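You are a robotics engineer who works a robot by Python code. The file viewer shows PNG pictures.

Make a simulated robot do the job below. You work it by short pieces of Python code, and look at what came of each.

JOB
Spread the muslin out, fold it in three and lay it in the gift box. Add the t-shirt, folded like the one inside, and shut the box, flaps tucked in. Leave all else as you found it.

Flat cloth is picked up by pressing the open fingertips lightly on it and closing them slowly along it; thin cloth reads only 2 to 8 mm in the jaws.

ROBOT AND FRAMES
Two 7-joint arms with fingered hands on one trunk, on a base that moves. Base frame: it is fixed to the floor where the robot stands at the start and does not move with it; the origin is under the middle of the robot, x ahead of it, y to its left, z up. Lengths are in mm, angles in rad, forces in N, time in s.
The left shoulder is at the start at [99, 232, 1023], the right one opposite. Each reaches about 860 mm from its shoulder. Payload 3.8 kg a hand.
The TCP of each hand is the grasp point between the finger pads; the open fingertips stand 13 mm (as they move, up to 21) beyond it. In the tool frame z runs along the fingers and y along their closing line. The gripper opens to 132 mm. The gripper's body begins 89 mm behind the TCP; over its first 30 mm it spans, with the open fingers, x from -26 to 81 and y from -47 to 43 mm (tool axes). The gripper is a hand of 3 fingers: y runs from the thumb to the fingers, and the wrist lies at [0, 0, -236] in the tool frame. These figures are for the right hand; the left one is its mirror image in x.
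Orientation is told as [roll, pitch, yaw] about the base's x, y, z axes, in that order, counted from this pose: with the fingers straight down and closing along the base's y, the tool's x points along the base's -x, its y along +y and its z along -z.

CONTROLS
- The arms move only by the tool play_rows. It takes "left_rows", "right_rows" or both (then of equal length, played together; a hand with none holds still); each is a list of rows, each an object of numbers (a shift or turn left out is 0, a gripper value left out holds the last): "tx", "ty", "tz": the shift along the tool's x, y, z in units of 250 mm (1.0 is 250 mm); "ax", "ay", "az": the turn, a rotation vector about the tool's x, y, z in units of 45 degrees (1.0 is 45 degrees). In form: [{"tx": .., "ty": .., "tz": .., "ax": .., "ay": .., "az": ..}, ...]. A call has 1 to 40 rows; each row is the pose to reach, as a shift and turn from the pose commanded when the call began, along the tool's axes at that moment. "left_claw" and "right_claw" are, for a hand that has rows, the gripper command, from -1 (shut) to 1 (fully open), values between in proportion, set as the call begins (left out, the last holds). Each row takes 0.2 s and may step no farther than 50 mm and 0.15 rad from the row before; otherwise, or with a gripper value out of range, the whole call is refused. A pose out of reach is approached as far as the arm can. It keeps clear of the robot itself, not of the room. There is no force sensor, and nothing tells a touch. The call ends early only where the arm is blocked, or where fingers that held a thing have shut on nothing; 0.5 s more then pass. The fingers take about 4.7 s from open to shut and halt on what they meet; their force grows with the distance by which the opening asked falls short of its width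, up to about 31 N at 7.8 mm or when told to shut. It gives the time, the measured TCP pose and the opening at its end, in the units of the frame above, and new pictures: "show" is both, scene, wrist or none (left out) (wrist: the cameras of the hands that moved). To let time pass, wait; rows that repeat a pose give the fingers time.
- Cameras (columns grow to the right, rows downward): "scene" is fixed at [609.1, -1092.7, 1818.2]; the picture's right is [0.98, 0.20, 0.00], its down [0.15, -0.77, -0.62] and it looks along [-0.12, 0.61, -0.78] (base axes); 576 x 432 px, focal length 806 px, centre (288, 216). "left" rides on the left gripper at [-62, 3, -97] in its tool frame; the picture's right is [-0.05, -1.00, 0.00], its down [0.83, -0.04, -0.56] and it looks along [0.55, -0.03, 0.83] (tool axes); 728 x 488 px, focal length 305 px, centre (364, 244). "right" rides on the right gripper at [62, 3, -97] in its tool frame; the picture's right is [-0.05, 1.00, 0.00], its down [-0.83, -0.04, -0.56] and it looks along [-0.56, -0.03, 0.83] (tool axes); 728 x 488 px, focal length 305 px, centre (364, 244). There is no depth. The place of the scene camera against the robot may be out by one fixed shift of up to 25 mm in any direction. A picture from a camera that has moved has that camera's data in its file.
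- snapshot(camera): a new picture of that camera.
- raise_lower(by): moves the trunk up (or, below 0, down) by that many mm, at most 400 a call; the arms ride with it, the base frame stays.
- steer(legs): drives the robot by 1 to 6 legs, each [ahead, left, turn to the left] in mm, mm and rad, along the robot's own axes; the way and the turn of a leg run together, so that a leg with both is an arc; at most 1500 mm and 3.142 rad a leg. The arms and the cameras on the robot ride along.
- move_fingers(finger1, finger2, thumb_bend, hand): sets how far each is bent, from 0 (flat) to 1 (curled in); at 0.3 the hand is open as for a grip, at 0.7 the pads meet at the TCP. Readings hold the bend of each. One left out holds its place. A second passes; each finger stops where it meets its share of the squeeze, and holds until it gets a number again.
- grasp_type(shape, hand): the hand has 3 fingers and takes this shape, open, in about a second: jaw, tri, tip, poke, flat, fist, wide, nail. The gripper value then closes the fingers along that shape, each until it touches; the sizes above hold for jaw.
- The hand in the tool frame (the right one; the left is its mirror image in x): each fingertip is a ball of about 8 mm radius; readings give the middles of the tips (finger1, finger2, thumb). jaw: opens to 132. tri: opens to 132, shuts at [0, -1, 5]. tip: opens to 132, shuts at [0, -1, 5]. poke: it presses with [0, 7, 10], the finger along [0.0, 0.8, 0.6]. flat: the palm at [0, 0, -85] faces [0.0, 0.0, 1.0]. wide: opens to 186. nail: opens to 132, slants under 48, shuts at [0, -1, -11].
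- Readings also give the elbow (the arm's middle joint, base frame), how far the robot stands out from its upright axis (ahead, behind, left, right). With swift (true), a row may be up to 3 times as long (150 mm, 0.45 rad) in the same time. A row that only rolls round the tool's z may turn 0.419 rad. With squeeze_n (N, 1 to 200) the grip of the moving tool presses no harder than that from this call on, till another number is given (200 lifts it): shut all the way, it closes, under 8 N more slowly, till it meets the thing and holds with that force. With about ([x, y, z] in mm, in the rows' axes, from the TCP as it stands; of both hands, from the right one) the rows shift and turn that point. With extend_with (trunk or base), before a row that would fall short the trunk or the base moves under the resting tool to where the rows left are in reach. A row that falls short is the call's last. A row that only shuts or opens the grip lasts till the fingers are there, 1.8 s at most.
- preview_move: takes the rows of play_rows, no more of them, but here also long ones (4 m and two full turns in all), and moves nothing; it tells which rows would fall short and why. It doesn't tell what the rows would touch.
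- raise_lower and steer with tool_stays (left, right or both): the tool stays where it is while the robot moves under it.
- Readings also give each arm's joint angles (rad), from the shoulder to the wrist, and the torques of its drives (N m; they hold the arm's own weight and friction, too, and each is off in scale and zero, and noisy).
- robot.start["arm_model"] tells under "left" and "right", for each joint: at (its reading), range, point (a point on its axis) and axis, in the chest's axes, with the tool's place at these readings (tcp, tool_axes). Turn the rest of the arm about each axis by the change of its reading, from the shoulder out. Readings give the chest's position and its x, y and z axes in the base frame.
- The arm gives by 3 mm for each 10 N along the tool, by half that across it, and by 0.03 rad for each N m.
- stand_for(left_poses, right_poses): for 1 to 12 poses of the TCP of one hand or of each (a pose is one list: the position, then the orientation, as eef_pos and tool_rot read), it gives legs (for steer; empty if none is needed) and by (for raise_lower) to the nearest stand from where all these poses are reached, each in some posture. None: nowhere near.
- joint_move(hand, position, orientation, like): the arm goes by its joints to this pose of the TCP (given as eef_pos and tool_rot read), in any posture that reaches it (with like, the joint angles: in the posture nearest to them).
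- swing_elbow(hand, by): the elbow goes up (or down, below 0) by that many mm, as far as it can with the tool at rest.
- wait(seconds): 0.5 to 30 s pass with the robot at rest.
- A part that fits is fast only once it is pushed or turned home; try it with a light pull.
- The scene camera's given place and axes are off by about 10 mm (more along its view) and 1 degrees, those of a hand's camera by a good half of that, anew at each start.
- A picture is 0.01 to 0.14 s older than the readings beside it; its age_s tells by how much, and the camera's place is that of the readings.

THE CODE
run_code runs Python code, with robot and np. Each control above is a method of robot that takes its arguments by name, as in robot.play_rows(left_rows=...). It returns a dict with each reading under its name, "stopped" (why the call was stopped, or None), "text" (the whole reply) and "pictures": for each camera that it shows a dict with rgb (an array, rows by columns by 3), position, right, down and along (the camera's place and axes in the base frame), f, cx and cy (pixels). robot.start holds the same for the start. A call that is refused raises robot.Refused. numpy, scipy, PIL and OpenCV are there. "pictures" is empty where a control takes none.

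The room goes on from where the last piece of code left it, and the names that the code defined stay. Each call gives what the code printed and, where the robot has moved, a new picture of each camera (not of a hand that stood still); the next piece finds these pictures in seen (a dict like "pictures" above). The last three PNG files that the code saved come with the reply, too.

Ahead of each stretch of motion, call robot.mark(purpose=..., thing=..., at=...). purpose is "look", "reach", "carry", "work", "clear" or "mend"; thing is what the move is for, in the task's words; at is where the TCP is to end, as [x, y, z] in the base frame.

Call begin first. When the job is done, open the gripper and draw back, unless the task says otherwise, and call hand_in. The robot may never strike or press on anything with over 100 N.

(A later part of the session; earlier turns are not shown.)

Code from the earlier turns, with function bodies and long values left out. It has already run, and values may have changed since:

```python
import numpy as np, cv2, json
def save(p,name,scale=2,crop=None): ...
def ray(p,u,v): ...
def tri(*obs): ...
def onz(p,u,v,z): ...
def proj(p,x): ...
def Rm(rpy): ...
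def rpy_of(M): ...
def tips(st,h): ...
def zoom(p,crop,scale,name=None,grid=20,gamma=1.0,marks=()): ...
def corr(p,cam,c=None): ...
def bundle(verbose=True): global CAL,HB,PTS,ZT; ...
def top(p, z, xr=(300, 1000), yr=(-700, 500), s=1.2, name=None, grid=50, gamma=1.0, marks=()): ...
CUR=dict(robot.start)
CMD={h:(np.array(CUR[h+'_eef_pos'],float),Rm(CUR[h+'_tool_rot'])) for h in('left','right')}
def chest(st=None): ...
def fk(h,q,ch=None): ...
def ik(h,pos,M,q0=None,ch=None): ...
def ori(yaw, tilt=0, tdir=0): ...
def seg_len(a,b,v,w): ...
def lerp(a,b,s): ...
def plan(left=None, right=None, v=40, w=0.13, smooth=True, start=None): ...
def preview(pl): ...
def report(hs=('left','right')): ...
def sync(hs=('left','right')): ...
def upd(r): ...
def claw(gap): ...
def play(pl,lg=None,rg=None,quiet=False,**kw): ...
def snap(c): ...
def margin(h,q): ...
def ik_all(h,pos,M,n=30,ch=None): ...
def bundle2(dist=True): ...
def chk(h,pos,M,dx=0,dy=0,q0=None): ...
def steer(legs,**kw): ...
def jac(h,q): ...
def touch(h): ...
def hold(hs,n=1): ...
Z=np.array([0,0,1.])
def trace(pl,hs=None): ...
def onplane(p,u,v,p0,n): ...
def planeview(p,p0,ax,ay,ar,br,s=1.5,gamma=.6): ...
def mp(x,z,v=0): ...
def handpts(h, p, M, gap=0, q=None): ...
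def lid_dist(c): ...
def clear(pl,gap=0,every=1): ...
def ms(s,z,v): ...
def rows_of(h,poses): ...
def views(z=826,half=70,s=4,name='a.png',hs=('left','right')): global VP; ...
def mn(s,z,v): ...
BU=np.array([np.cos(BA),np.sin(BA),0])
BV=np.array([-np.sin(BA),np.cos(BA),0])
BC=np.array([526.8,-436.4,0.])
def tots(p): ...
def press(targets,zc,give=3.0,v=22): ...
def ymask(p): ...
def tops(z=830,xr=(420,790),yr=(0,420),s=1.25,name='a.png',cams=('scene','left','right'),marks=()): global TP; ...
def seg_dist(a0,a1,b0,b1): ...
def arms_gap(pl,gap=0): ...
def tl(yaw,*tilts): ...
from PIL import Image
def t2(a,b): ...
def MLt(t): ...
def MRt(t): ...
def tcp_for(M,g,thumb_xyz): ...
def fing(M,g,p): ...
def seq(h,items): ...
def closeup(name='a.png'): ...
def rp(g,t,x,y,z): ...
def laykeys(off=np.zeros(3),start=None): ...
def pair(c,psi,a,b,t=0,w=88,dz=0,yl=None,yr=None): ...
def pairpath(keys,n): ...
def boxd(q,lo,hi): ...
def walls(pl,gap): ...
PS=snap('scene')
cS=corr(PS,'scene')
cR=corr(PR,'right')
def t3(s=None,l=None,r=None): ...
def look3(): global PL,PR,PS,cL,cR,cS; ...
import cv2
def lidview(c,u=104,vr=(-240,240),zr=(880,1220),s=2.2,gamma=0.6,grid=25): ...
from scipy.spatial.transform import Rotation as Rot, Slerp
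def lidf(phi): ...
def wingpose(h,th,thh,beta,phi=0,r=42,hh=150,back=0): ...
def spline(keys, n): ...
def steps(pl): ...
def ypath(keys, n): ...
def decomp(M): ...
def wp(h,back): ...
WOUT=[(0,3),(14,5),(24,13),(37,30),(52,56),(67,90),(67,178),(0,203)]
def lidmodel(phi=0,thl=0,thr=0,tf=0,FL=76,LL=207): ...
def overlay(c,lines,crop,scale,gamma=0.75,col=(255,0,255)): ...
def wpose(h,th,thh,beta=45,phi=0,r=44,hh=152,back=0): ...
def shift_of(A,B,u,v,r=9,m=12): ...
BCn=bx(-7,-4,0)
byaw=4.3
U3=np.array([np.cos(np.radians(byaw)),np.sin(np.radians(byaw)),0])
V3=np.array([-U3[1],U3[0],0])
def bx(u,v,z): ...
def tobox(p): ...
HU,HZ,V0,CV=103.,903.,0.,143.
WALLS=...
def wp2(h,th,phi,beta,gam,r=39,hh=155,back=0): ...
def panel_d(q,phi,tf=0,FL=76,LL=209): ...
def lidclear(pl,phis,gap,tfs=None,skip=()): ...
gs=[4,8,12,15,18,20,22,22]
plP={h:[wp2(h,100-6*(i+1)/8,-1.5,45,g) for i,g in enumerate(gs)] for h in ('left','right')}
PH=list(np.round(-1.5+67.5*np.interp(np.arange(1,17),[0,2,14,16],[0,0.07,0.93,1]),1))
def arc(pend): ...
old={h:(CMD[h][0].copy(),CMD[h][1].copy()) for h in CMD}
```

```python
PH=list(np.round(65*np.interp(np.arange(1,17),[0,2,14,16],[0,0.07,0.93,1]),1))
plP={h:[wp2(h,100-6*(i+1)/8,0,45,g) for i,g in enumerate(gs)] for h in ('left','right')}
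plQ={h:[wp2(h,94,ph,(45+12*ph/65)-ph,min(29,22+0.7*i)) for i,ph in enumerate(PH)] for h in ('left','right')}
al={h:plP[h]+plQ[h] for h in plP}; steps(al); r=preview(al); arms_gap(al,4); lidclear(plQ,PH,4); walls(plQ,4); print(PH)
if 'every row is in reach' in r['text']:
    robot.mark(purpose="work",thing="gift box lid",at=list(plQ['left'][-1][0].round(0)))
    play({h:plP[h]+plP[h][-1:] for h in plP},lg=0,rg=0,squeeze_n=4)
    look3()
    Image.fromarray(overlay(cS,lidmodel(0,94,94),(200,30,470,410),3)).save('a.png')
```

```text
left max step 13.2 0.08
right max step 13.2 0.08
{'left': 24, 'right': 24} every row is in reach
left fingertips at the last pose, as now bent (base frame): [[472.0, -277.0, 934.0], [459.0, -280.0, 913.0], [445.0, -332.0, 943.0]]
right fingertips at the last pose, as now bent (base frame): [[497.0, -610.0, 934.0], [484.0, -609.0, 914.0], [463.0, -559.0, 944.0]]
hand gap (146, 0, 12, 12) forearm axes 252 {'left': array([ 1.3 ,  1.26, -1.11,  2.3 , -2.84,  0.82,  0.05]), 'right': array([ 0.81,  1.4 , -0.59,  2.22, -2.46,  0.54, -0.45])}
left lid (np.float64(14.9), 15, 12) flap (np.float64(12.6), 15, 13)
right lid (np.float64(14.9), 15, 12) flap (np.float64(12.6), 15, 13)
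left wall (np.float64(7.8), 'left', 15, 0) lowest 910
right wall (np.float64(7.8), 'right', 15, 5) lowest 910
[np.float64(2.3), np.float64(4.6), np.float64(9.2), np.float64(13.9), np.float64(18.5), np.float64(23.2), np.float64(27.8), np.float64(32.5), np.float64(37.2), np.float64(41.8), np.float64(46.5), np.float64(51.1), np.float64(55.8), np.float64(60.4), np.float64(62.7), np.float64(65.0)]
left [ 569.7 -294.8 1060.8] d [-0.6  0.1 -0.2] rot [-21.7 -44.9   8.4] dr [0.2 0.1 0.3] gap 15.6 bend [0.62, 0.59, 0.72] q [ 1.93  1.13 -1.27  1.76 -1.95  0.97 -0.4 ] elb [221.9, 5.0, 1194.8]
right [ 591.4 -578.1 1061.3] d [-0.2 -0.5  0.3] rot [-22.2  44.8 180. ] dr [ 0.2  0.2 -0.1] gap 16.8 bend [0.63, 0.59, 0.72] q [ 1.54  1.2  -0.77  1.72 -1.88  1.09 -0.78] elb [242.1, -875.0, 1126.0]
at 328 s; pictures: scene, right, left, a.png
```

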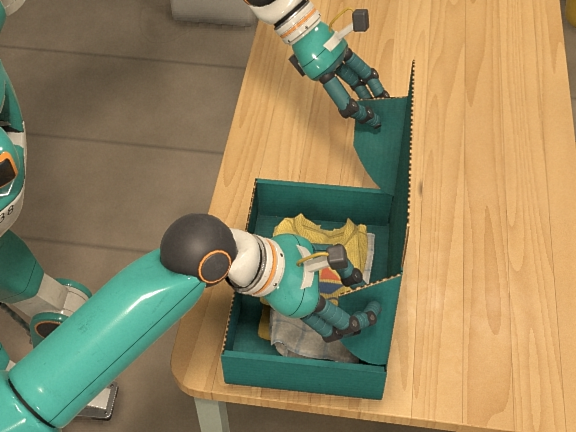

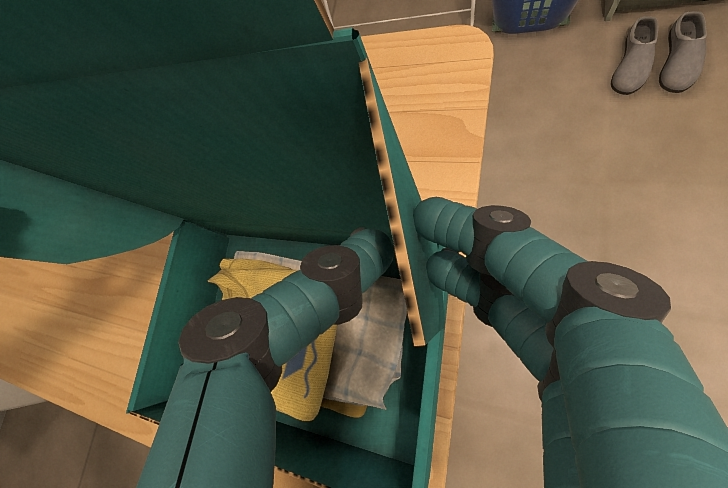

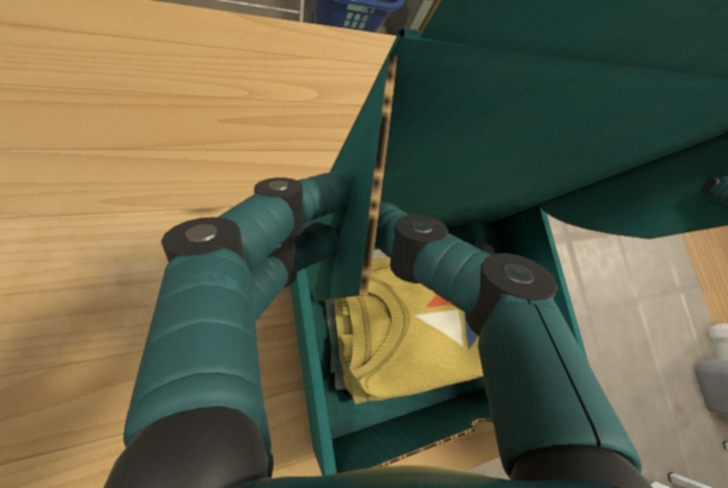

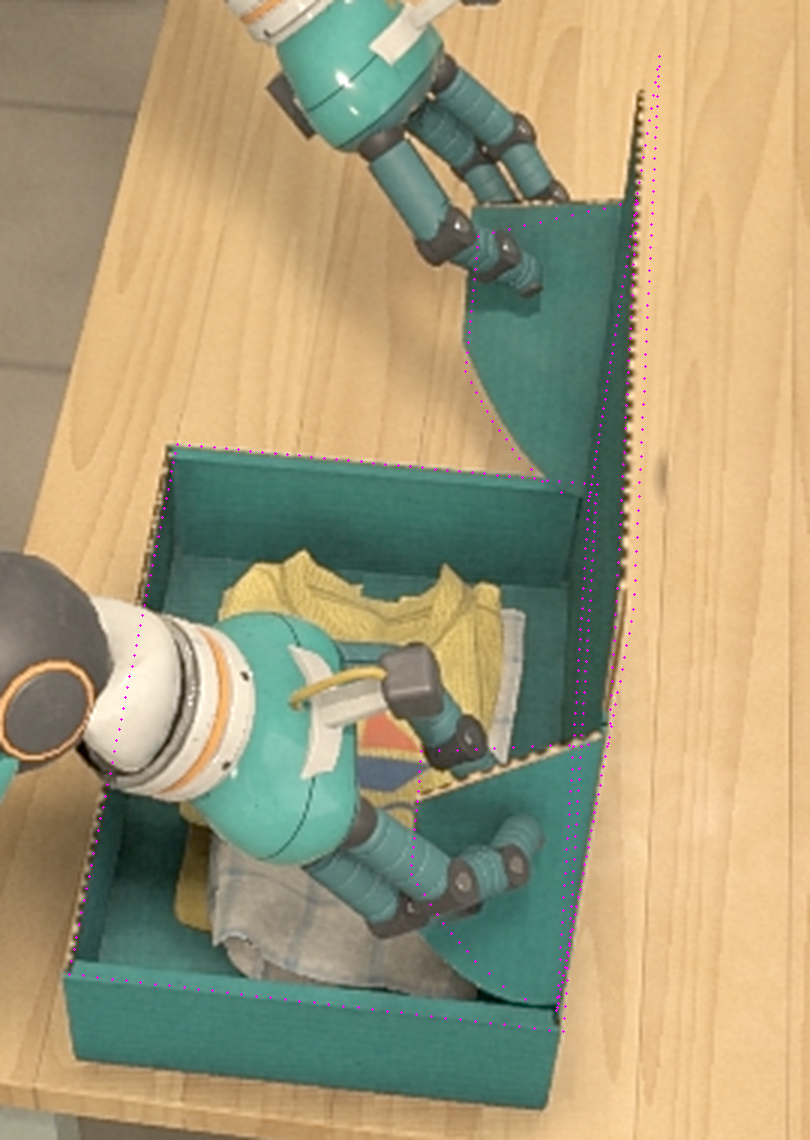

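```python
PO={}
for h in ('left','right'):
    T=np.array(CUR[h+'_fingertips']); PO[h]=(T[:2].mean(0)+T[2])/2
    W=tips(CUR,h); mid=(W[:2].mean(0)+W[2])/2
    print(h,T.tolist(),PO[h].round(1),np.round([tobox(q) for q in W],0).tolist(),tobox(mid).round(1))
print('crease L',t3((409,93),(402,32),None),'crease R',t3((403,271),None,(352,33)))
print('wing L top corner',t3((358,99),(365,293),None),'wing R top corner',t3((339,296),None,(419,344)))
zoom(PS,(340,50,440,210),6,'a.png',grid=10); zoom(PS,(320,220,430,400),6,'b.png',grid=10)
```

```text
left [[-12.3, 20.9, 5.5], [11.8, 27.1, 5.1], [0.1, -3.6, 2.4]] [-0.1 10.2  3.8] [[77.0, 161.0, 1060.0], [61.0, 165.0, 1042.0], [61.0, 138.0, 1060.0]] [  65.1  150.3 1055.6]
right [[12.2, 20.4, 4.5], [-12.8, 27.5, 4.8], [0.3, -5.6, 1.9]] [-0.   9.2  3.3] [[77.0, -161.0, 1061.0], [60.0, -166.0, 1042.0], [61.0, -136.0, 1062.0]] [  64.9 -149.8 1056.7]
crease L (array([ 100.,  145., 1110.]), [0.8, 0.8]) crease R (array([ 103., -142., 1114.]), [1.2, 1.2])
wing L top corner (array([  35.,  158., 1079.]), [0.9, 0.9]) wing R top corner (array([  37., -163., 1087.]), [0.2, 0.2])
at 328 s; pictures: a.png, b.png
```

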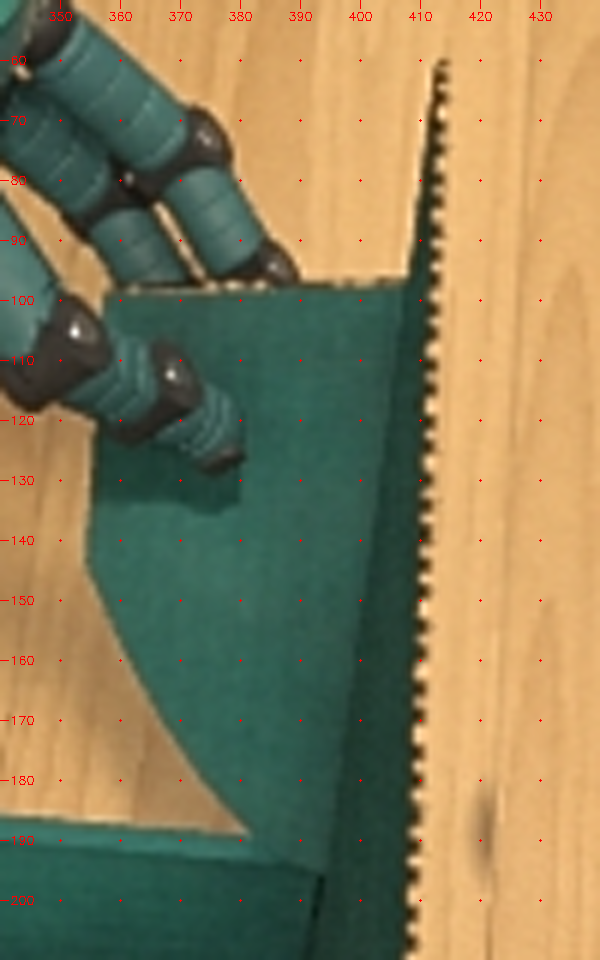

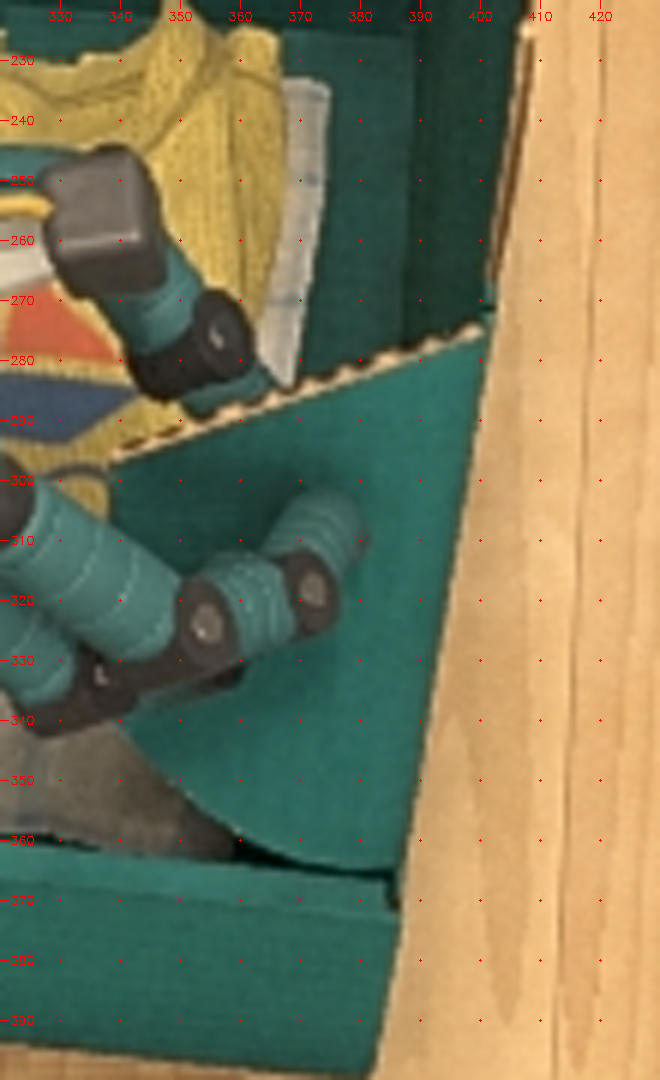

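```python
def wp3(h,th,phi,beta,gam,r=38,hh=153):
    p,M=wp2(h,th,phi,beta,gam,r,hh); return p+4.5*M[:,2]-M@PO[h],M
pre=[(86,0.3),(94,1.0)]
plQ={h:[(wp3(h,t,ph,45,22)[0],wp3(h,96,ph,45,22)[1]) for t,ph in pre]+[wp3(h,97,ph,(45+12*ph/65)-ph,min(29,22+0.7*i)) for i,ph in enumerate(PH)] for h in ('left','right')}
PH2=[0.3,1.0]+PH
steps(plQ); r=preview(plQ); lidclear(plQ,PH2,10); walls(plQ,10)
if 'every row is in reach' in r['text']:
    play({h:plQ[h][:12] for h in plQ})
    look3()
    Image.fromarray(overlay(cS,lidmodel(PH2[11],97,97),(180,30,450,410),3)).save('a.png')
    for h in ('left','right'): print(h,CUR[h+'_fingertips'])
```

```text
left max step 13.1 0.035
right max step 13.0 0.035
{'left': 18, 'right': 18} every row is in reach
left fingertips at the last pose, as now bent (base frame): [[468.0, -297.0, 940.0], [456.0, -296.0, 918.0], [453.0, -317.0, 939.0]]
right fingertips at the last pose, as now bent (base frame): [[490.0, -589.0, 940.0], [479.0, -592.0, 918.0], [473.0, -573.0, 939.0]]
left lid (np.float64(12.1), 17, 12) flap (np.float64(9.6), 17, 12)
right lid (np.float64(11.8), 17, 12) flap (np.float64(9.7), 17, 12)
left wall (np.float64(10.0), 'left', 17, 1) lowest 912
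right wall (np.float64(9.8), 'right', 17, 6) lowest 911
left [ 476.1 -312.6  999. ] d [-1.2  0.   1.6] rot [-35.9 -52.2  15.5] dr [-0.   0.1 -0.1] gap 11.7 bend [0.64, 0.61, 0.7] q [ 1.64  1.28 -1.23  2.24 -2.53  0.88  0.09] elb [182.2, 56.0, 1144.7]
right [ 497.2 -575.1  999.1] d [-0.6 -0.5  2.3] rot [-35.9  52.5 172.7] dr [-0.  -0.2 -0.3] gap 8.5 bend [0.64, 0.62, 0.7] q [ 1.1   1.42 -0.65  2.19 -2.22  0.74 -0.42] elb [162.0, -940.0, 1095.8]
left [[-11.8, 18.7, 4.0], [12.5, 23.5, 4.0], [-0.1, -2.3, 2.1]]
right [[11.9, 18.6, 4.7], [-12.2, 20.9, 5.3], [-0.6, -2.1, 2.6]]
at 334 s; pictures: scene, right, left, a.png
```

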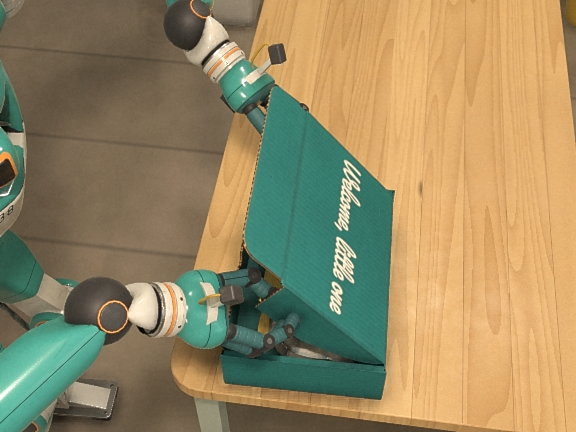

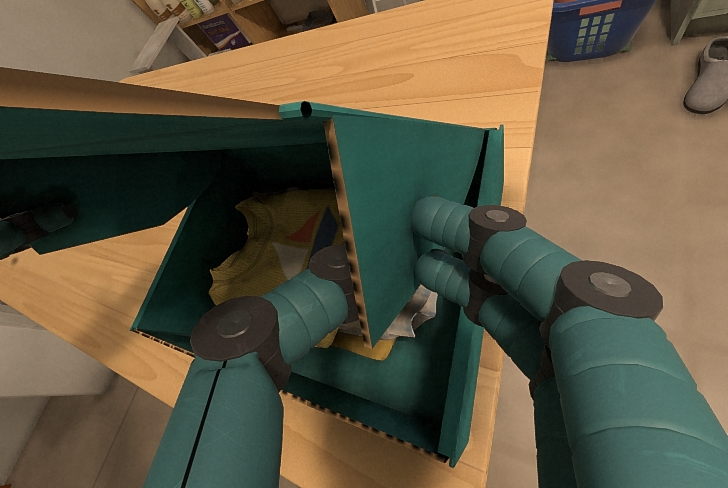

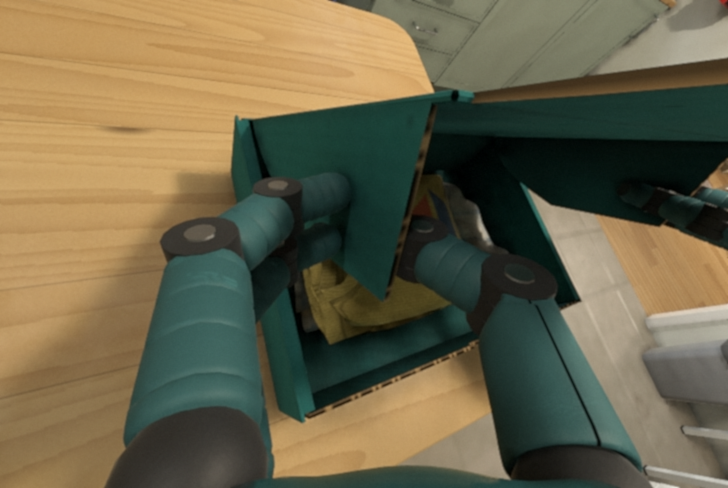

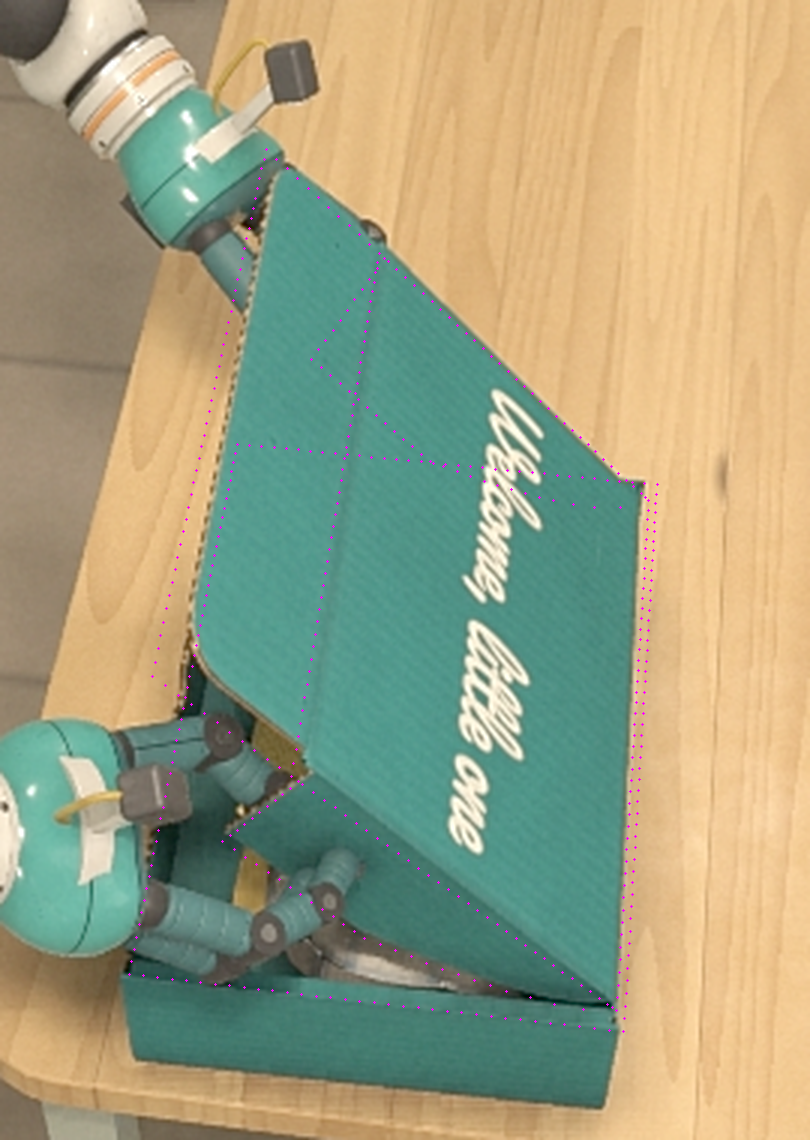

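```python
HU=100.5
plQ2={h:[wp3(h,96,ph,(45+12*ph/65)-ph,29,r=36,hh=153.5) for ph in (46,50.5,55,59,62.5,65)] for h in ('left','right')}
steps(plQ2); walls(plQ2,10); r=preview(plQ2)
play(plQ2)
look3()
Image.fromarray(overlay(cS,lidmodel(65,96,96,FL=70),(150,30,420,410),3)).save('a.png')
for h in ('left','right'): print(h,CUR[h+'_fingertips'],CUR[h+'_joint torques'])
```

```text
left max step 12.5 0.031
right max step 12.5 0.031
left wall (np.float64(12.6), 'left', 5, 1) lowest 914
right wall (np.float64(12.1), 'right', 5, 5) lowest 913
{'left': 6, 'right': 6} every row is in reach
left fingertips at the last pose, as now bent (base frame): [[465.0, -297.0, 942.0], [453.0, -296.0, 921.0], [451.0, -316.0, 940.0]]
right fingertips at the last pose, as now bent (base frame): [[488.0, -591.0, 942.0], [477.0, -592.0, 921.0], [472.0, -575.0, 940.0]]
left [ 448.8 -312.7  941.2] d [-1.1  0.7  0.6] rot [-38.9 -56.6  15.2] dr [ 0.  -0.1  0.1] gap 11.5 bend [0.64, 0.61, 0.7] q [ 1.29  1.23 -1.1   2.31 -2.87  0.86  0.09] elb [159.1, 69.0, 1071.9]
right [ 470. -578.  942.] d [-0.6 -0.1  2. ] rot [-38.8  56.5 173.3] dr [-0.1 -0.  -0.3] gap 8.7 bend [0.64, 0.62, 0.7] q [ 0.84  1.4  -0.62  2.24 -2.54  0.56 -0.33] elb [130.0, -952.9, 1063.1]
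left [[-11.8, 18.7, 4.0], [12.5, 23.5, 4.0], [-0.1, -2.3, 2.1]] [10.34, 3.8, 4.52, 1.19, -0.6, -0.78, 0.22]
right [[11.9, 18.6, 4.7], [-12.2, 20.9, 5.3], [-0.6, -2.1, 2.6]] [5.86, 6.63, 4.96, 1.48, -0.08, -0.8, -0.08]
at 335 s; pictures: scene, right, left, a.png
```

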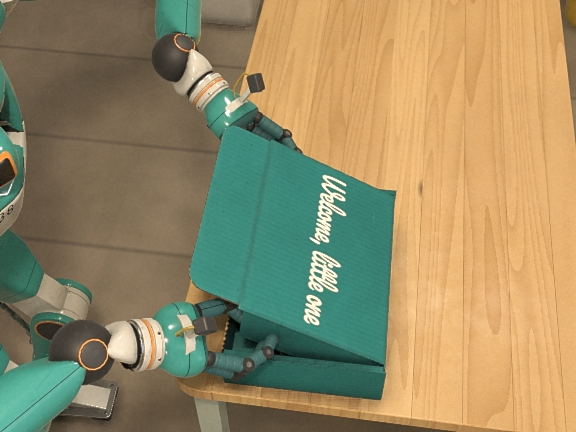

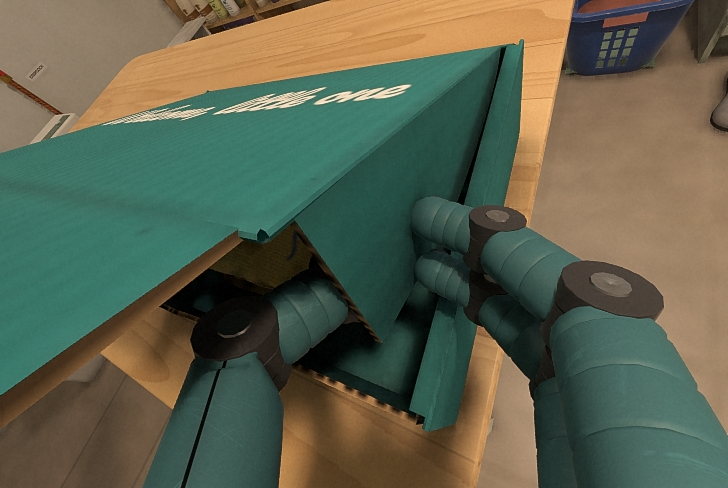

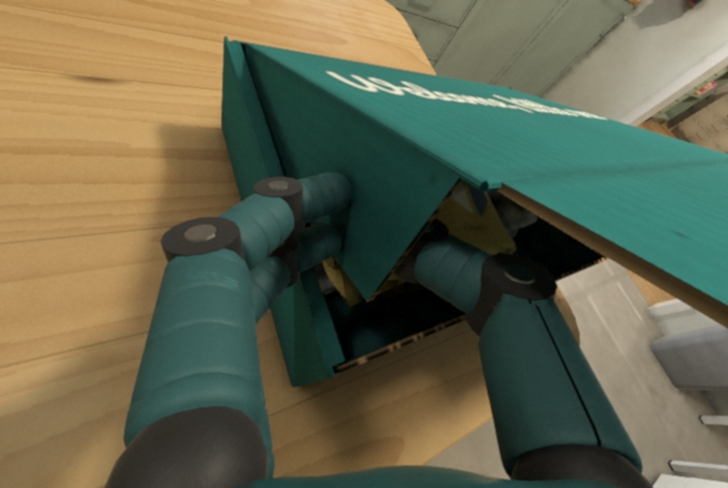

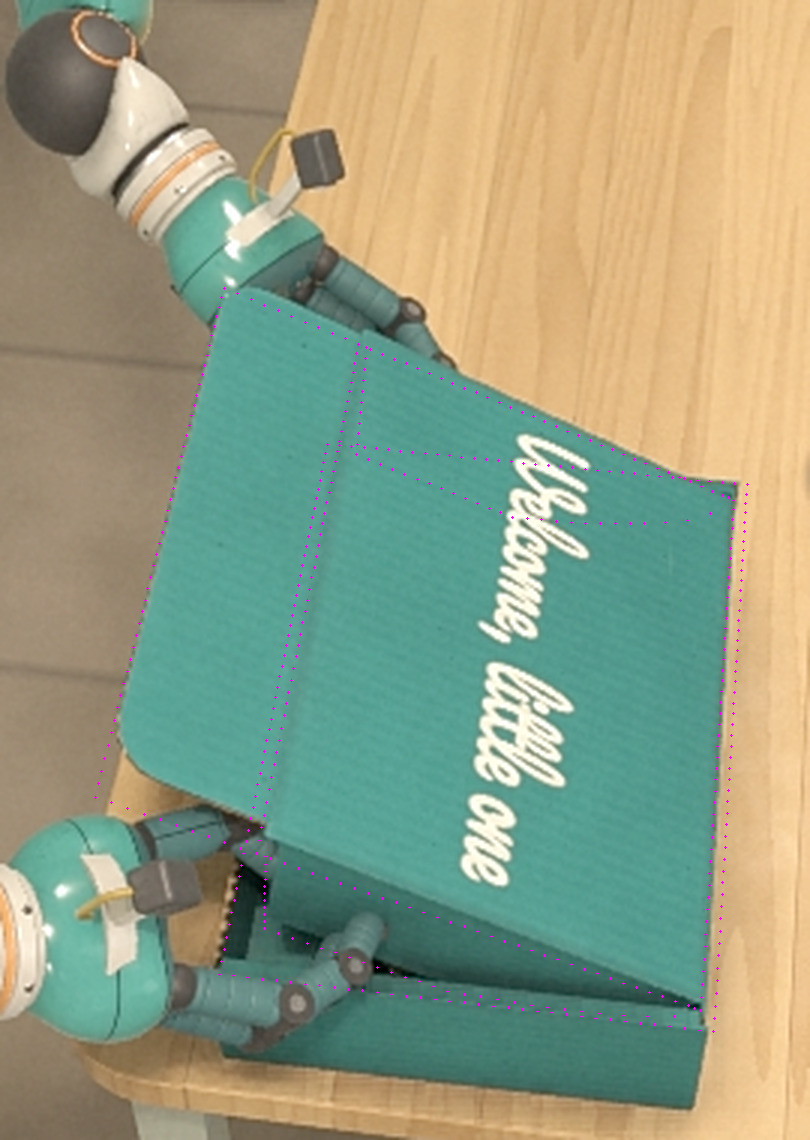

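```python
LL,FL=205.,70.
def polyd(q,poly):
    P=np.array(poly,float); n=len(P); ins=cv2.pointPolygonTest(P.astype(np.float32),(float(q[0]),float(q[1])),True)
    return max(0,-ins)
FOUT=[(0,-139),(45,-139),(60,-134),(68,-124),(70,-112),(70,112),(68,124),(60,134),(45,139),(0,139)]
def parts_d(q,phi,al,wv=144.5):
    H,N=lidf(phi); d=q-bx(HU,V0,HZ); a=np.array([d@H,d@V3,d@N]); t=np.radians(al)
    out={'lid':boxd(a,(0,-CV,-1.5),(LL,CV,1.5))}
    f=(a[0]-LL)*np.cos(t)+a[2]*np.sin(t); g=-(a[0]-LL)*np.sin(t)+a[2]*np.cos(t)
    out['flap']=np.hypot(polyd((f,a[1]),FOUT),max(0,abs(g)-1.5))
    out['wing']=np.hypot(polyd((a[2],a[0]),WOUT),max(0,abs(abs(a[1])-wv)-1.5))
    b=tobox(q); out['wall']=min(boxd(b,lo,hi) for lo,hi in WALLS.values()); out['table']=b[2]-825
    return out
def hpts(h,p,M,gap):
    P=handpts(h,p,M,gap); ex=[]
    for k in (0,5,10):
        for j in range(3): ex.append(((np.array(P[k+j][0])+np.array(P[k+j+1][0]))/2,(P[k+j][1]+P[k+j+1][1])/2))
    return list(P)+ex
def allclear(h,rows,phis,als,gap,skip=()):
    best={}
    for i,(p,M) in enumerate(rows):
        g=gap[i] if hasattr(gap,'__len__') else gap
        for j,(c,r) in enumerate(hpts(h,p,M,g)):
            if j in skip: continue
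            for n,d in parts_d(np.array(c),phis[i] if hasattr(phis,'__len__') else phis,als[i] if hasattr(als,'__len__') else als).items():
                if n not in best or d-r<best[n][0]: best[n]=(round(float(d-r),1),i,j)
    print(h,best)
print([(j,np.round(c).tolist(),r) for j,(c,r) in enumerate(handpts('right',np.zeros(3),np.eye(3),0))])
def flapf(phi,al):
    H,N=lidf(phi); t=np.radians(al); return bx(HU,V0,HZ)+LL*H, H*np.cos(t)+N*np.sin(t), N*np.cos(t)-H*np.sin(t)
def fpose(phi,al,alh=None,delta=52,d=46,vp=-103,back=0,po=np.array([0,0,4.5])):
    C,f,g=flapf(phi,al); _,f2,g2=flapf(phi,al if alh is None else alh); dl=np.radians(delta)
    z=V3*np.sin(dl)-f2*np.cos(dl); y=-g2; M=np.column_stack([np.cross(y,z),y,z])
    return C+d*f+vp*V3-M@po-back*z,M
H65,N65=lidf(65); p0,M0=CMD['right']; Mf=fpose(65,0)[1]
Sl=Slerp([0,1],Rot.from_matrix([M0,Mf])); Mi=lambda f: Sl([f]).as_matrix()[0]
print('turn',np.degrees(Rot.from_matrix(M0.T@Mf).magnitude()))
keys=[(0,p0,M0),(3,p0-1*V3,M0),(7,p0+42*H65-7*V3,M0),(12,p0+88*H65-45*V3-8*N65,Mi(0.4)),(19,fpose(65,0,back=68)[0],Mf),(24,fpose(65,0)[0],Mf)]
rowsR=spline(keys,24); steps({'right':rowsR}); allclear('right',rowsR[3:],65,0,32)
FA=[5,12,20,28,36,44,52,59,65,70]; FP=list(np.interp(FA,[0,70],[65,61])); FH=[a-12*(a/70)**2 for a in FA]
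rowsF=[fpose(p,a,ah) for p,a,ah in zip(FP,FA,FH)]
allclear('right',rowsF,FP,FA,4); allclear('right',rowsF[-1:],FP[-1],FA[-1],20)
r=preview({'right':rowsR+rowsF}); trace({'right':rowsR+rowsF})
```

```text
[(0, [12.0, 8.0, 5.0], 8), (1, [12.0, 27.0, -12.0], 11), (2, [12.0, 48.0, -40.0], 13), (3, [12.0, 40.0, -65.0], 13), (4, [12.0, 32.0, -88.0], 14), (5, [-12.0, 8.0, 5.0], 8), (6, [-12.0, 27.0, -12.0], 11), (7, [-12.0, 48.0, -40.0], 13), (8, [-12.0, 40.0, -65.0], 13), (9, [-12.0, 32.0, -88.0], 14), (10, [0.0, -8.0, 5.0], 8), (11, [0.0, -27.0, -12.0], 11), (12, [0.0, -48.0, -40.0], 13), (13, [0.0, -40.0, -65.0], 13), (14, [0.0, -32.0, -88.0], 14), (15, [0.0, 20.0, -110.0], 28), (16, [0.0, -20.0, -110.0], 28), (17, [0.0, 0.0, -140.0], 40), (18, [0.0, 0.0, -180.0], 42), (19, [0.0, 0.0, -236.0], 48), (20, [66.0, 3.0, -105.0], 18), (21, [45.0, 3.0, -125.0], 15)]
turn 101.79219058415406
right max step 19.6 0.152
right {'lid': (12.1, 0, 29), 'flap': (8.1, 3, 12), 'wing': (-2.3, 0, 5), 'wall': (9.4, 0, 5), 'table': (87.0, 0, 6)}
right {'lid': (26.0, 9, 5), 'flap': (-1.7, 9, 5), 'wing': (16.4, 9, 29), 'wall': (0.9, 9, 12), 'table': (27.4, 9, 19)}
right {'lid': (27.2, 0, 5), 'flap': (6.1, 0, 5), 'wing': (15.0, 0, 29), 'wall': (-2.7, 0, 12), 'table': (27.4, 0, 19)}
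{'right': 34} right hand would fall short: row 28, 29, 30, 31, 32, 33, 34 (row 28: joint 2, 7 at its end (1 is at the shoulder); short by 7.0 mm and 0.14 rad; another posture of the arm reaches the last pose; with extend_with the robot looks for a place from which the rows are in reach)
right fingertips at the last pose, as now bent (base frame): [[397.0, -545.0, 984.0], [413.0, -559.0, 995.0], [415.0, -553.0, 970.0]]
right 0 [ 471. -578.  940.] e0 [ 0.85  1.4  -0.63  2.24 -2.54  0.55 -0.34] elb [ 130. -952. 1063.] wr [ 301. -708. 1042.]
right 4 [ 456. -582.  946.] e0 [ 0.8   1.44 -0.59  2.29 -2.55  0.56 -0.3 ] elb [ 120. -959. 1072.] wr [ 287. -712. 1048.]
right 8 [ 418. -605.  968.] e0 [ 0.54  1.63 -0.41  2.39 -2.77  0.37 -0.29] elb [  74. -978. 1121.] wr [ 248. -744. 1055.]
right 12 [ 392. -628.  991.] e0 [-0.05  1.66  0.14  2.35 -2.84  0.06 -0.81] elb [  23. -989. 1135.] wr [ 233. -791. 1056.]
right 16 [ 369. -620. 1022.] e0 [-0.4   1.74  0.51  2.3  -2.84 -0.17 -1.32] elb [  15. -985. 1171.] wr [ 236. -807. 1080.]
right 20 [ 371. -598. 1025.] e0 [-0.42  1.87  0.51  2.27 -2.55 -0.25 -1.84] elb [  44. -973. 1201.] wr [ 254. -793. 1087.]
right 24 [ 398. -557. 1007.] e0 [-0.76  2.15  0.72  2.2  -1.67 -0.42 -2.75] elb [ 113. -933. 1233.] wr [ 276. -753. 1058.]
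right 28 [ 398. -557.  989.] e29 [-1.13  2.25  0.88  2.01 -1.87 -0.81 -2.98] elb [ 143. -923. 1202.] wr [ 296. -775.  992.]
right 32 [ 410. -556.  973.] e70 [-1.13  2.4   0.8   1.76 -1.99 -1.09 -2.98] elb [ 180. -893. 1196.] wr [ 347. -793.  969.]
right 33 [ 412. -556.  971.] e77 [-1.13  2.43  0.78  1.72 -2.   -1.13 -2.98] elb [ 187. -887. 1195.] wr [ 357. -794.  967.]
at 335 s; pictures: scene
```

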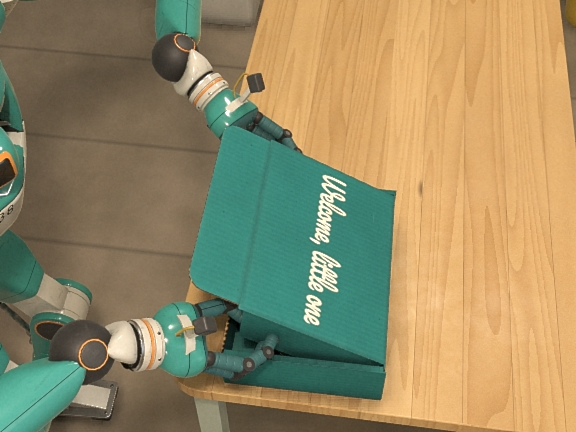

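```python
FLIP=np.diag([-1.,-1,1])
def fp2(phi,al,alh=None,delta=52,d=46,vp=-103,back=0,flip=True):
    p,M=fpose(phi,al,alh,delta,d,vp,back); return p,(M@FLIP if flip else M)
def mkR(delta,d,vp,lag=12,aend=70,pend=60,flip=True):
    Mf=fp2(65,0,delta=delta,flip=flip)[1]; Sl=Slerp([0,1],Rot.from_matrix([M0,Mf])); Mi=lambda f: Sl([f]).as_matrix()[0]
    keys=[(0,p0,M0),(3,p0-1*V3,M0),(7,p0+42*H65-7*V3,M0),(12,p0+84*H65-52*V3-8*N65,Mi(0.4)),(19,fp2(65,0,None,delta,d,vp,62)[0],Mf),(24,fp2(65,0,None,delta,d,vp)[0],Mf)]
    R=spline(keys,24)
    FA=[a*aend/70 for a in (5,12,20,28,36,44,52,59,65,70)]; FP=list(np.interp(FA,[0,aend],[65,pend])); FH=[a-lag*(a/aend)**2 for a in FA]
    return R,[fp2(p,a,ah,delta,d,vp,0,flip) for p,a,ah in zip(FP,FA,FH)],FP,FA
import io,contextlib
for delta in (40,55,70,85):
    R,F,FP,FA=mkR(delta,48,-105)
    print('delta',delta); allclear('right',R[5:],65,0,32); allclear('right',F,FP,FA,4); allclear('right',F[-1:],FP[-1],FA[-1],20)
    with contextlib.redirect_stdout(io.StringIO()): r=preview({'right':R+F})
    print(r['text'][:160].split('\n')[0])
    q=np.array(CUR['right_joint angles'])
    for i,(p,M) in enumerate(R+F):
        q,e=ik('right',p,M,q)[:2]
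        if i in (11,18,23,28,33): print('   ',i,np.round(q,2),round(e,1))
```

```text
delta 40
right {'lid': (18.7, 0, 28), 'flap': (-1.7, 3, 29), 'wing': (0.5, 0, 5), 'wall': (19.9, 0, 5), 'table': (97.4, 0, 6)}
right {'lid': (32.5, 2, 0), 'flap': (-1.2, 9, 5), 'wing': (12.1, 9, 23), 'wall': (3.7, 9, 2), 'table': (15.2, 9, 19)}
right {'lid': (38.1, 0, 10), 'flap': (6.6, 0, 5), 'wing': (10.5, 0, 23), 'wall': (0.1, 0, 2), 'table': (15.2, 0, 19)}
every row is in reach
    11 [ 0.02  1.76  0.13  2.34 -2.3   0.19  0.17] 0.0
    18 [-0.13  1.61  0.44  2.49 -2.05  0.29  0.78] 0.1
    23 [ 0.6   1.56 -0.3   2.44 -2.41  0.4   1.09] 0.0
    28 [ 0.26  1.02 -0.18  2.36 -2.84  0.16  0.58] 0.0
    33 [ 0.3   0.84 -0.29  2.07 -2.84 -0.32  0.15] 0.0
delta 55
right {'lid': (18.7, 0, 28), 'flap': (-2.1, 3, 29), 'wing': (0.5, 0, 5), 'wall': (19.9, 0, 5), 'table': (97.4, 0, 6)}
right {'lid': (30.6, 3, 0), 'flap': (-1.7, 9, 5), 'wing': (4.6, 9, 23), 'wall': (5.6, 9, 7), 'table': (36.9, 9, 19)}
right {'lid': (36.6, 0, 0), 'flap': (6.1, 0, 5), 'wing': (2.3, 0, 23), 'wall': (2.4, 0, 7), 'table': (36.9, 0, 19)}
every row is in reach
    11 [ 0.16  2.   -0.14  2.26 -2.19 -0.12  0.15] 0.1
    18 [ 0.11  2.22 -0.24  2.24 -2.04 -0.64  0.87] 0.0
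    23 [-0.39  2.34  0.27  2.17 -1.74 -0.62  0.65] 0.0
    28 [-0.86  2.43  0.47  2.09 -1.59 -1.08 -0.09] 0.0
    33 [-1.13  2.55  0.62  1.87 -1.66 -1.34 -0.38] 8.6
delta 70
right {'lid': (18.7, 0, 28), 'flap': (-2.2, 3, 29), 'wing': (0.5, 0, 5), 'wall': (19.9, 0, 5), 'table': (97.4, 0, 6)}
right {'lid': (29.3, 2, 0), 'flap': (-2.0, 9, 5), 'wing': (-3.3, 9, 2), 'wall': (3.7, 9, 7), 'table': (63.0, 9, 19)}
right {'lid': (35.4, 0, 0), 'flap': (5.8, 0, 5), 'wing': (-4.4, 0, 23), 'wall': (0.1, 0, 7), 'table': (63.0, 0, 19)}
every row is in reach
    11 [ 0.23  1.54  0.08  2.17 -1.11  0.5  -1.09] 0.0
    18 [ 0.37  1.31  0.03  1.96 -0.57  0.84 -0.85] 0.0
    23 [ 0.58  1.27 -0.2   2.   -0.68  0.69 -0.76] 0.0
    28 [ 0.46  0.97 -0.06  1.96 -0.79  0.78 -1.33] 0.0
    33 [ 0.5   0.74 -0.    1.79 -0.81  0.97 -1.81] 0.0
delta 85
right {'lid': (18.7, 0, 28), 'flap': (-1.5, 3, 29), 'wing': (0.5, 0, 5), 'wall': (19.9, 0, 5), 'table': (97.4, 0, 6)}
right {'lid': (28.7, 2, 0), 'flap': (-2.2, 9, 5), 'wing': (-8.6, 9, 2), 'wall': (7.0, 9, 7), 'table': (86.0, 9, 7)}
right {'lid': (35.0, 0, 0), 'flap': (5.6, 0, 5), 'wing': (-8.6, 0, 2), 'wall': (3.9, 0, 7), 'table': (82.9, 0, 7)}
every row is in reach
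    11 [ 0.34  1.46  0.04  2.08 -1.    0.69 -1.24] 0.0
    18 [ 0.64  1.18 -0.16  1.65 -0.47  1.2  -0.99] 0.0
    23 [ 0.72  1.12 -0.26  1.75 -0.55  1.04 -0.93] 0.0
    28 [ 0.66  0.97 -0.15  1.72 -0.67  1.11 -1.42] 0.0
    33 [ 0.68  0.84 -0.1   1.61 -0.76  1.22 -1.82] 0.0
at 335 s; pictures: scene
```

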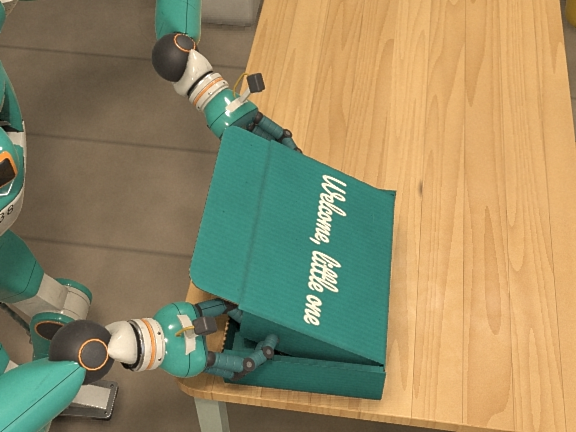

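```python
def mkR(delta,d,vp,lag=12,aend=70,pend=60):
    Mf=fp2(65,0,delta=delta)[1]; Sl=Slerp([0,1],Rot.from_matrix([M0,Mf])); Mi=lambda f: Sl([f]).as_matrix()[0]
    keys=[(0,p0,M0),(3,p0-1*V3,M0),(7,p0+43*H65-7*V3+6*N65,M0),(11,p0+66*H65-62*V3+4*N65,Mi(0.25)),(18,fp2(65,0,None,delta,d,vp,60)[0],Mf),(22,fp2(65,0,None,delta,d,vp)[0],Mf)]
    R=spline(keys,22)
    FA=[a*aend/70 for a in (5,12,20,28,36,44,52,59,65,70)]; FP=list(np.interp(FA,[0,aend],[65,pend])); FH=[a-lag*(a/aend)**2 for a in FA]
    return R,[fp2(p,a,ah,delta,d,vp,0) for p,a,ah in zip(FP,FA,FH)],FP,FA
for delta,d,vp,lag,aend,pend in ((68,48,-116,12,68,60),(68,48,-116,20,68,60),(66,50,-116,20,68,60),(66,50,-116,24,72,60),(66,50,-118,20,68,62)):
    R,F,FP,FA=mkR(delta,d,vp,lag,aend,pend)
    print(delta,d,vp,lag,aend,pend); allclear('right',F,FP,FA,4); allclear('right',F[-1:],FP[-1],FA[-1],16)
allclear('right',R[5:],65,0,32); steps({'right':R+F})
```

```text
68 48 -116 12 68 60
right {'lid': (29.4, 1, 0), 'flap': (-2.0, 9, 5), 'wing': (0.3, 9, 23), 'wall': (6.5, 9, 7), 'table': (63.5, 9, 19)}
right {'lid': (34.6, 0, 0), 'flap': (3.9, 0, 5), 'wing': (-1.9, 0, 23), 'wall': (3.8, 0, 7), 'table': (63.5, 0, 19)}
68 48 -116 20 68 60
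right {'lid': (29.5, 1, 0), 'flap': (-3.8, 9, 5), 'wing': (4.8, 9, 23), 'wall': (12.3, 9, 2), 'table': (75.1, 9, 19)}
right {'lid': (35.8, 0, 10), 'flap': (1.8, 0, 5), 'wing': (3.1, 0, 23), 'wall': (9.9, 0, 2), 'table': (75.1, 0, 19)}
66 50 -116 20 68 60
right {'lid': (31.6, 1, 0), 'flap': (-3.8, 9, 5), 'wing': (7.2, 9, 23), 'wall': (10.6, 9, 2), 'table': (71.5, 9, 19)}
right {'lid': (37.7, 0, 10), 'flap': (1.9, 0, 5), 'wing': (5.7, 0, 23), 'wall': (8.2, 0, 2), 'table': (71.5, 0, 19)}
66 50 -116 24 72 60
right {'lid': (31.6, 1, 0), 'flap': (-4.7, 9, 5), 'wing': (4.7, 9, 23), 'wall': (8.1, 9, 2), 'table': (68.8, 9, 19)}
right {'lid': (36.5, 0, 10), 'flap': (0.7, 0, 5), 'wing': (3.7, 0, 23), 'wall': (5.8, 0, 2), 'table': (68.8, 0, 19)}
66 50 -118 20 68 62
right {'lid': (31.6, 1, 0), 'flap': (-3.8, 9, 5), 'wing': (7.6, 9, 23), 'wall': (5.2, 9, 2), 'table': (60.6, 9, 19)}
right {'lid': (37.7, 0, 10), 'flap': (1.9, 0, 5), 'wing': (6.0, 0, 1), 'wall': (3.1, 0, 2), 'table': (60.6, 0, 19)}
right {'lid': (23.6, 0, 28), 'flap': (8.4, 2, 12), 'wing': (0.1, 0, 5), 'wall': (16.6, 0, 5), 'table': (94.1, 0, 6)}
right max step 20.5 0.161
at 335 s; pictures: none, as the robot has not moved
```

```python
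def mkR(delta,d,vp,lag,aend,pend):
    Mf=fp2(65,0,delta=delta)[1]; Sl=Slerp([0,1],Rot.from_matrix([M0,Mf])); Mi=lambda f: Sl([f]).as_matrix()[0]
    keys=[(0,p0,M0),(3,p0-1*V3,M0),(7,p0+43*H65-7*V3+6*N65,M0),(11,p0+66*H65-62*V3+4*N65,Mi(0.27)),(18,fp2(65,0,None,delta,d,vp,60)[0],Mi(0.95)),(19,fp2(65,0,None,delta,d,vp,52)[0],Mf),(23,fp2(65,0,None,delta,d,vp)[0],Mf)]
    R=spline(keys,23)
    FA=[a*aend/60 for a in (4,11,19,27,35,43,50,56,60)]; FP=list(np.interp(FA,[0,aend],[65,pend])); FH=[a-lag*(a/aend)**2 for a in FA]
    return R,[fp2(p,a,ah,delta,d,vp,0) for p,a,ah in zip(FP,FA,FH)],FP,FA
R,F,FP,FA=mkR(67,49,-116,7,60,61)
allclear('right',F,FP,FA,4); allclear('right',F[-1:],FP[-1],FA[-1],18); allclear('right',R[5:],65,0,32); steps({'right':R+F})
r=preview({'right':R+F}); trace({'right':R+F})
```

```text
right {'lid': (30.4, 3, 0), 'flap': (-0.9, 8, 5), 'wing': (7.7, 8, 23), 'wall': (13.1, 8, 7), 'table': (65.9, 8, 19)}
right {'lid': (34.4, 0, 0), 'flap': (6.1, 0, 5), 'wing': (5.3, 0, 23), 'wall': (10.3, 0, 7), 'table': (65.9, 0, 19)}
right {'lid': (23.6, 0, 28), 'flap': (8.0, 2, 12), 'wing': (0.1, 0, 5), 'wall': (16.6, 0, 5), 'table': (94.1, 0, 6)}
right max step 19.6 0.147
{'right': 32} every row is in reach
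right fingertips at the last pose, as now bent (base frame): [[426.0, -568.0, 966.0], [407.0, -560.0, 954.0], [407.0, -567.0, 979.0]]
right 0 [ 471. -578.  940.] e0 [ 0.85  1.4  -0.63  2.24 -2.54  0.55 -0.34] elb [ 130. -952. 1063.] wr [ 301. -708. 1042.]
right 4 [ 453. -582.  945.] e0 [ 0.79  1.44 -0.58  2.3  -2.56  0.56 -0.29] elb [ 118. -960. 1071.] wr [ 284. -712. 1046.]
right 8 [ 421. -618.  958.] e0 [ 0.65  1.72 -0.52  2.32 -2.37  0.25 -0.16] elb [  76. -976. 1151.] wr [ 268. -763. 1065.]
right 12 [ 403. -643.  980.] e8 [ 2.48  1.88 -2.55  2.15 -2.84 -0.31  0.72] elb [  71. -963. 1219.] wr [ 290. -824. 1070.]
right 16 [ 382. -631. 1018.] e1 [ 2.5   1.88 -2.55  2.06 -2.84 -0.66  1.28] elb [  70. -963. 1219.] wr [ 307. -847. 1078.]
right 20 [ 390. -599. 1016.] e0 [ 2.35  1.72 -2.49  2.04 -2.51 -0.74  1.17] elb [ 115. -945. 1232.] wr [ 322. -822. 1055.]
right 24 [ 396. -571. 1005.] e0 [ 2.17  1.63 -2.36  2.06 -2.28 -0.74  0.77] elb [ 144. -934. 1223.] wr [ 323. -794. 1029.]
right 28 [ 400. -570.  986.] e0 [ 1.9   1.52 -2.23  1.98 -2.13 -0.97  0.13] elb [ 175. -925. 1189.] wr [ 326. -794.  967.]
right 31 [ 407. -570.  976.] e0 [ 1.8   1.44 -2.18  1.88 -2.12 -1.1  -0.09] elb [ 193. -916. 1169.] wr [ 339. -793.  939.]
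at 335 s; pictures: scene
```

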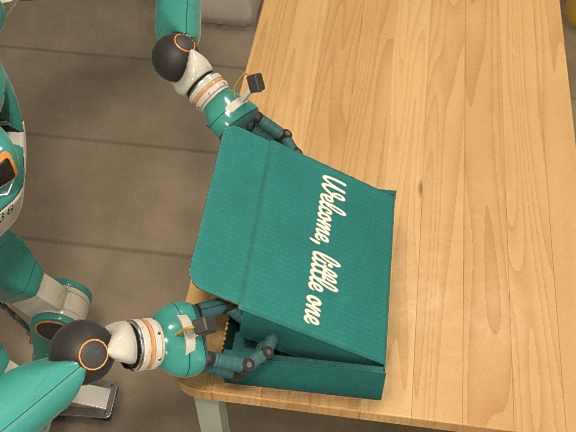

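```python
def down(M,deg):
    z=M[:,2]; ax=np.cross(z,-Z); ax/=np.linalg.norm(ax); return Rot.from_rotvec(ax*np.radians(deg)).as_matrix()@M
dl,dd,vp=70,49,-116
Mf=fp2(65,0,delta=dl)[1]; Sl=Slerp([0,1],Rot.from_matrix([M0,Mf])); Mi=lambda f: Sl([f]).as_matrix()[0]
keys=[(0,p0,M0),(3,p0-1*V3,M0),(7,p0+43*H65-7*V3+8*N65,M0),(11,p0+66*H65-68*V3+8*N65,down(Mi(0.25),10)),(16,fp2(65,0,None,dl,dd,vp,68)[0]-12*Z,down(Mi(0.72),12)),(20,fp2(65,0,None,dl,dd,vp,52)[0],Mf),(24,fp2(65,0,None,dl,dd,vp)[0],Mf)]
R=spline(keys,24)
FA=[4,11,19,27,35,43,50,56,60]; FP=list(np.interp(FA,[0,60],[65,61])); FH=[a-7*(a/60)**2 for a in FA]
F=[fp2(p,a,ah,dl,dd,vp) for p,a,ah in zip(FP,FA,FH)]
allclear('right',F,FP,FA,4); allclear('right',F[-1:],FP[-1],FA[-1],18); allclear('right',R[5:],65,0,32); steps({'right':R+F})
r=preview({'right':R+F}); trace({'right':R+F})
```

```text
right {'lid': (30.2, 3, 0), 'flap': (-0.9, 8, 5), 'wing': (6.3, 8, 23), 'wall': (12.3, 8, 7), 'table': (70.7, 8, 19)}
right {'lid': (34.2, 0, 0), 'flap': (6.0, 0, 5), 'wing': (3.9, 0, 23), 'wall': (9.4, 0, 7), 'table': (70.7, 0, 19)}
right {'lid': (25.0, 0, 28), 'flap': (9.6, 2, 12), 'wing': (0.1, 0, 5), 'wall': (15.3, 0, 5), 'table': (92.9, 0, 6)}
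right max step 21.6 0.135
{'right': 33} every row is in reach
right fingertips at the last pose, as now bent (base frame): [[426.0, -568.0, 966.0], [406.0, -561.0, 954.0], [407.0, -567.0, 979.0]]
right 0 [ 471. -578.  940.] e0 [ 0.85  1.4  -0.63  2.24 -2.54  0.55 -0.34] elb [ 130. -952. 1063.] wr [ 301. -708. 1042.]
right 4 [ 453. -582.  944.] e0 [ 0.79  1.44 -0.58  2.3  -2.57  0.56 -0.29] elb [ 118. -960. 1070.] wr [ 283. -712. 1046.]
right 8 [ 420. -621.  955.] e0 [ 0.77  1.74 -0.6   2.32 -2.15  0.34 -0.35] elb [  82. -973. 1160.] wr [ 272. -757. 1080.]
right 12 [ 398. -647.  979.] e0 [ 0.71  1.9  -0.51  2.16 -0.73  0.42 -1.26] elb [  61. -968. 1207.] wr [ 298. -809. 1118.]
right 16 [ 382. -633. 1012.] e0 [ 0.68  1.88 -0.51  2.05 -0.17  0.64 -1.37] elb [  64. -970. 1199.] wr [ 317. -836. 1114.]
right 20 [ 388. -613. 1018.] e0 [ 0.62  1.67 -0.5   1.97  0.08  0.72 -1.41] elb [  79. -977. 1135.] wr [ 332. -839. 1052.]
right 24 [ 397. -571. 1009.] e0 [ 0.74  1.54 -0.58  2.   -0.05  0.59 -1.39] elb [ 102. -969. 1100.] wr [ 339. -798. 1038.]
right 28 [ 398. -571.  990.] e0 [ 0.54  1.32 -0.38  1.95 -0.14  0.64 -1.87] elb [  86. -961. 1022.] wr [ 334. -798.  983.]
right 32 [ 407. -570.  977.] e0 [ 0.53  1.13 -0.32  1.83 -0.24  0.76 -2.16] elb [  87. -937.  968.] wr [ 350. -797.  944.]
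at 335 s; pictures: scene
```

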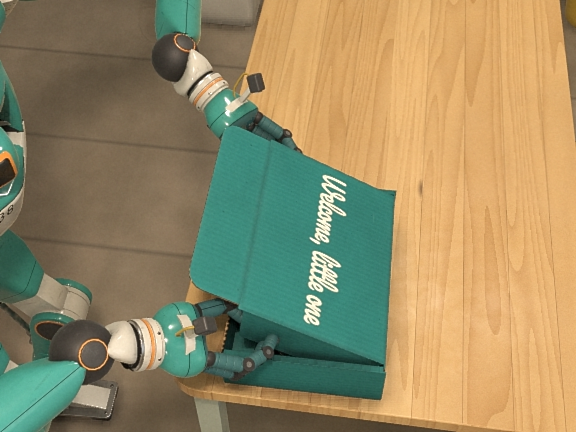

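```python
robot.mark(purpose="reach",thing="gift box front flap",at=list(R[-1][0].round(0)))
play({'right':R[:1]+R[:20]},rg=32,squeeze_n=8)
look3()
Image.fromarray(overlay(cS,lidmodel(65,90,90,FL=70,LL=205),(150,100,420,410),3.5)).save('a.png')
Image.fromarray(overlay(cR,lidmodel(65,90,90,FL=70,LL=205),(100,0,660,488),2)).save('b.png')
```

```text
right [ 385.6 -620.5 1019.7] d [-0.4  0.   1.2] rot [-81.1 -23.4 162.4] dr [ 0.2 -0.  -0.1] gap 31.1 bend [0.61, 0.6, 0.61] q [ 0.67  1.73 -0.59  1.97  0.18  0.75 -1.51] elb [76.9, -976.0, 1151.9]
at 341 s; pictures: scene, right, a.png, b.png
```

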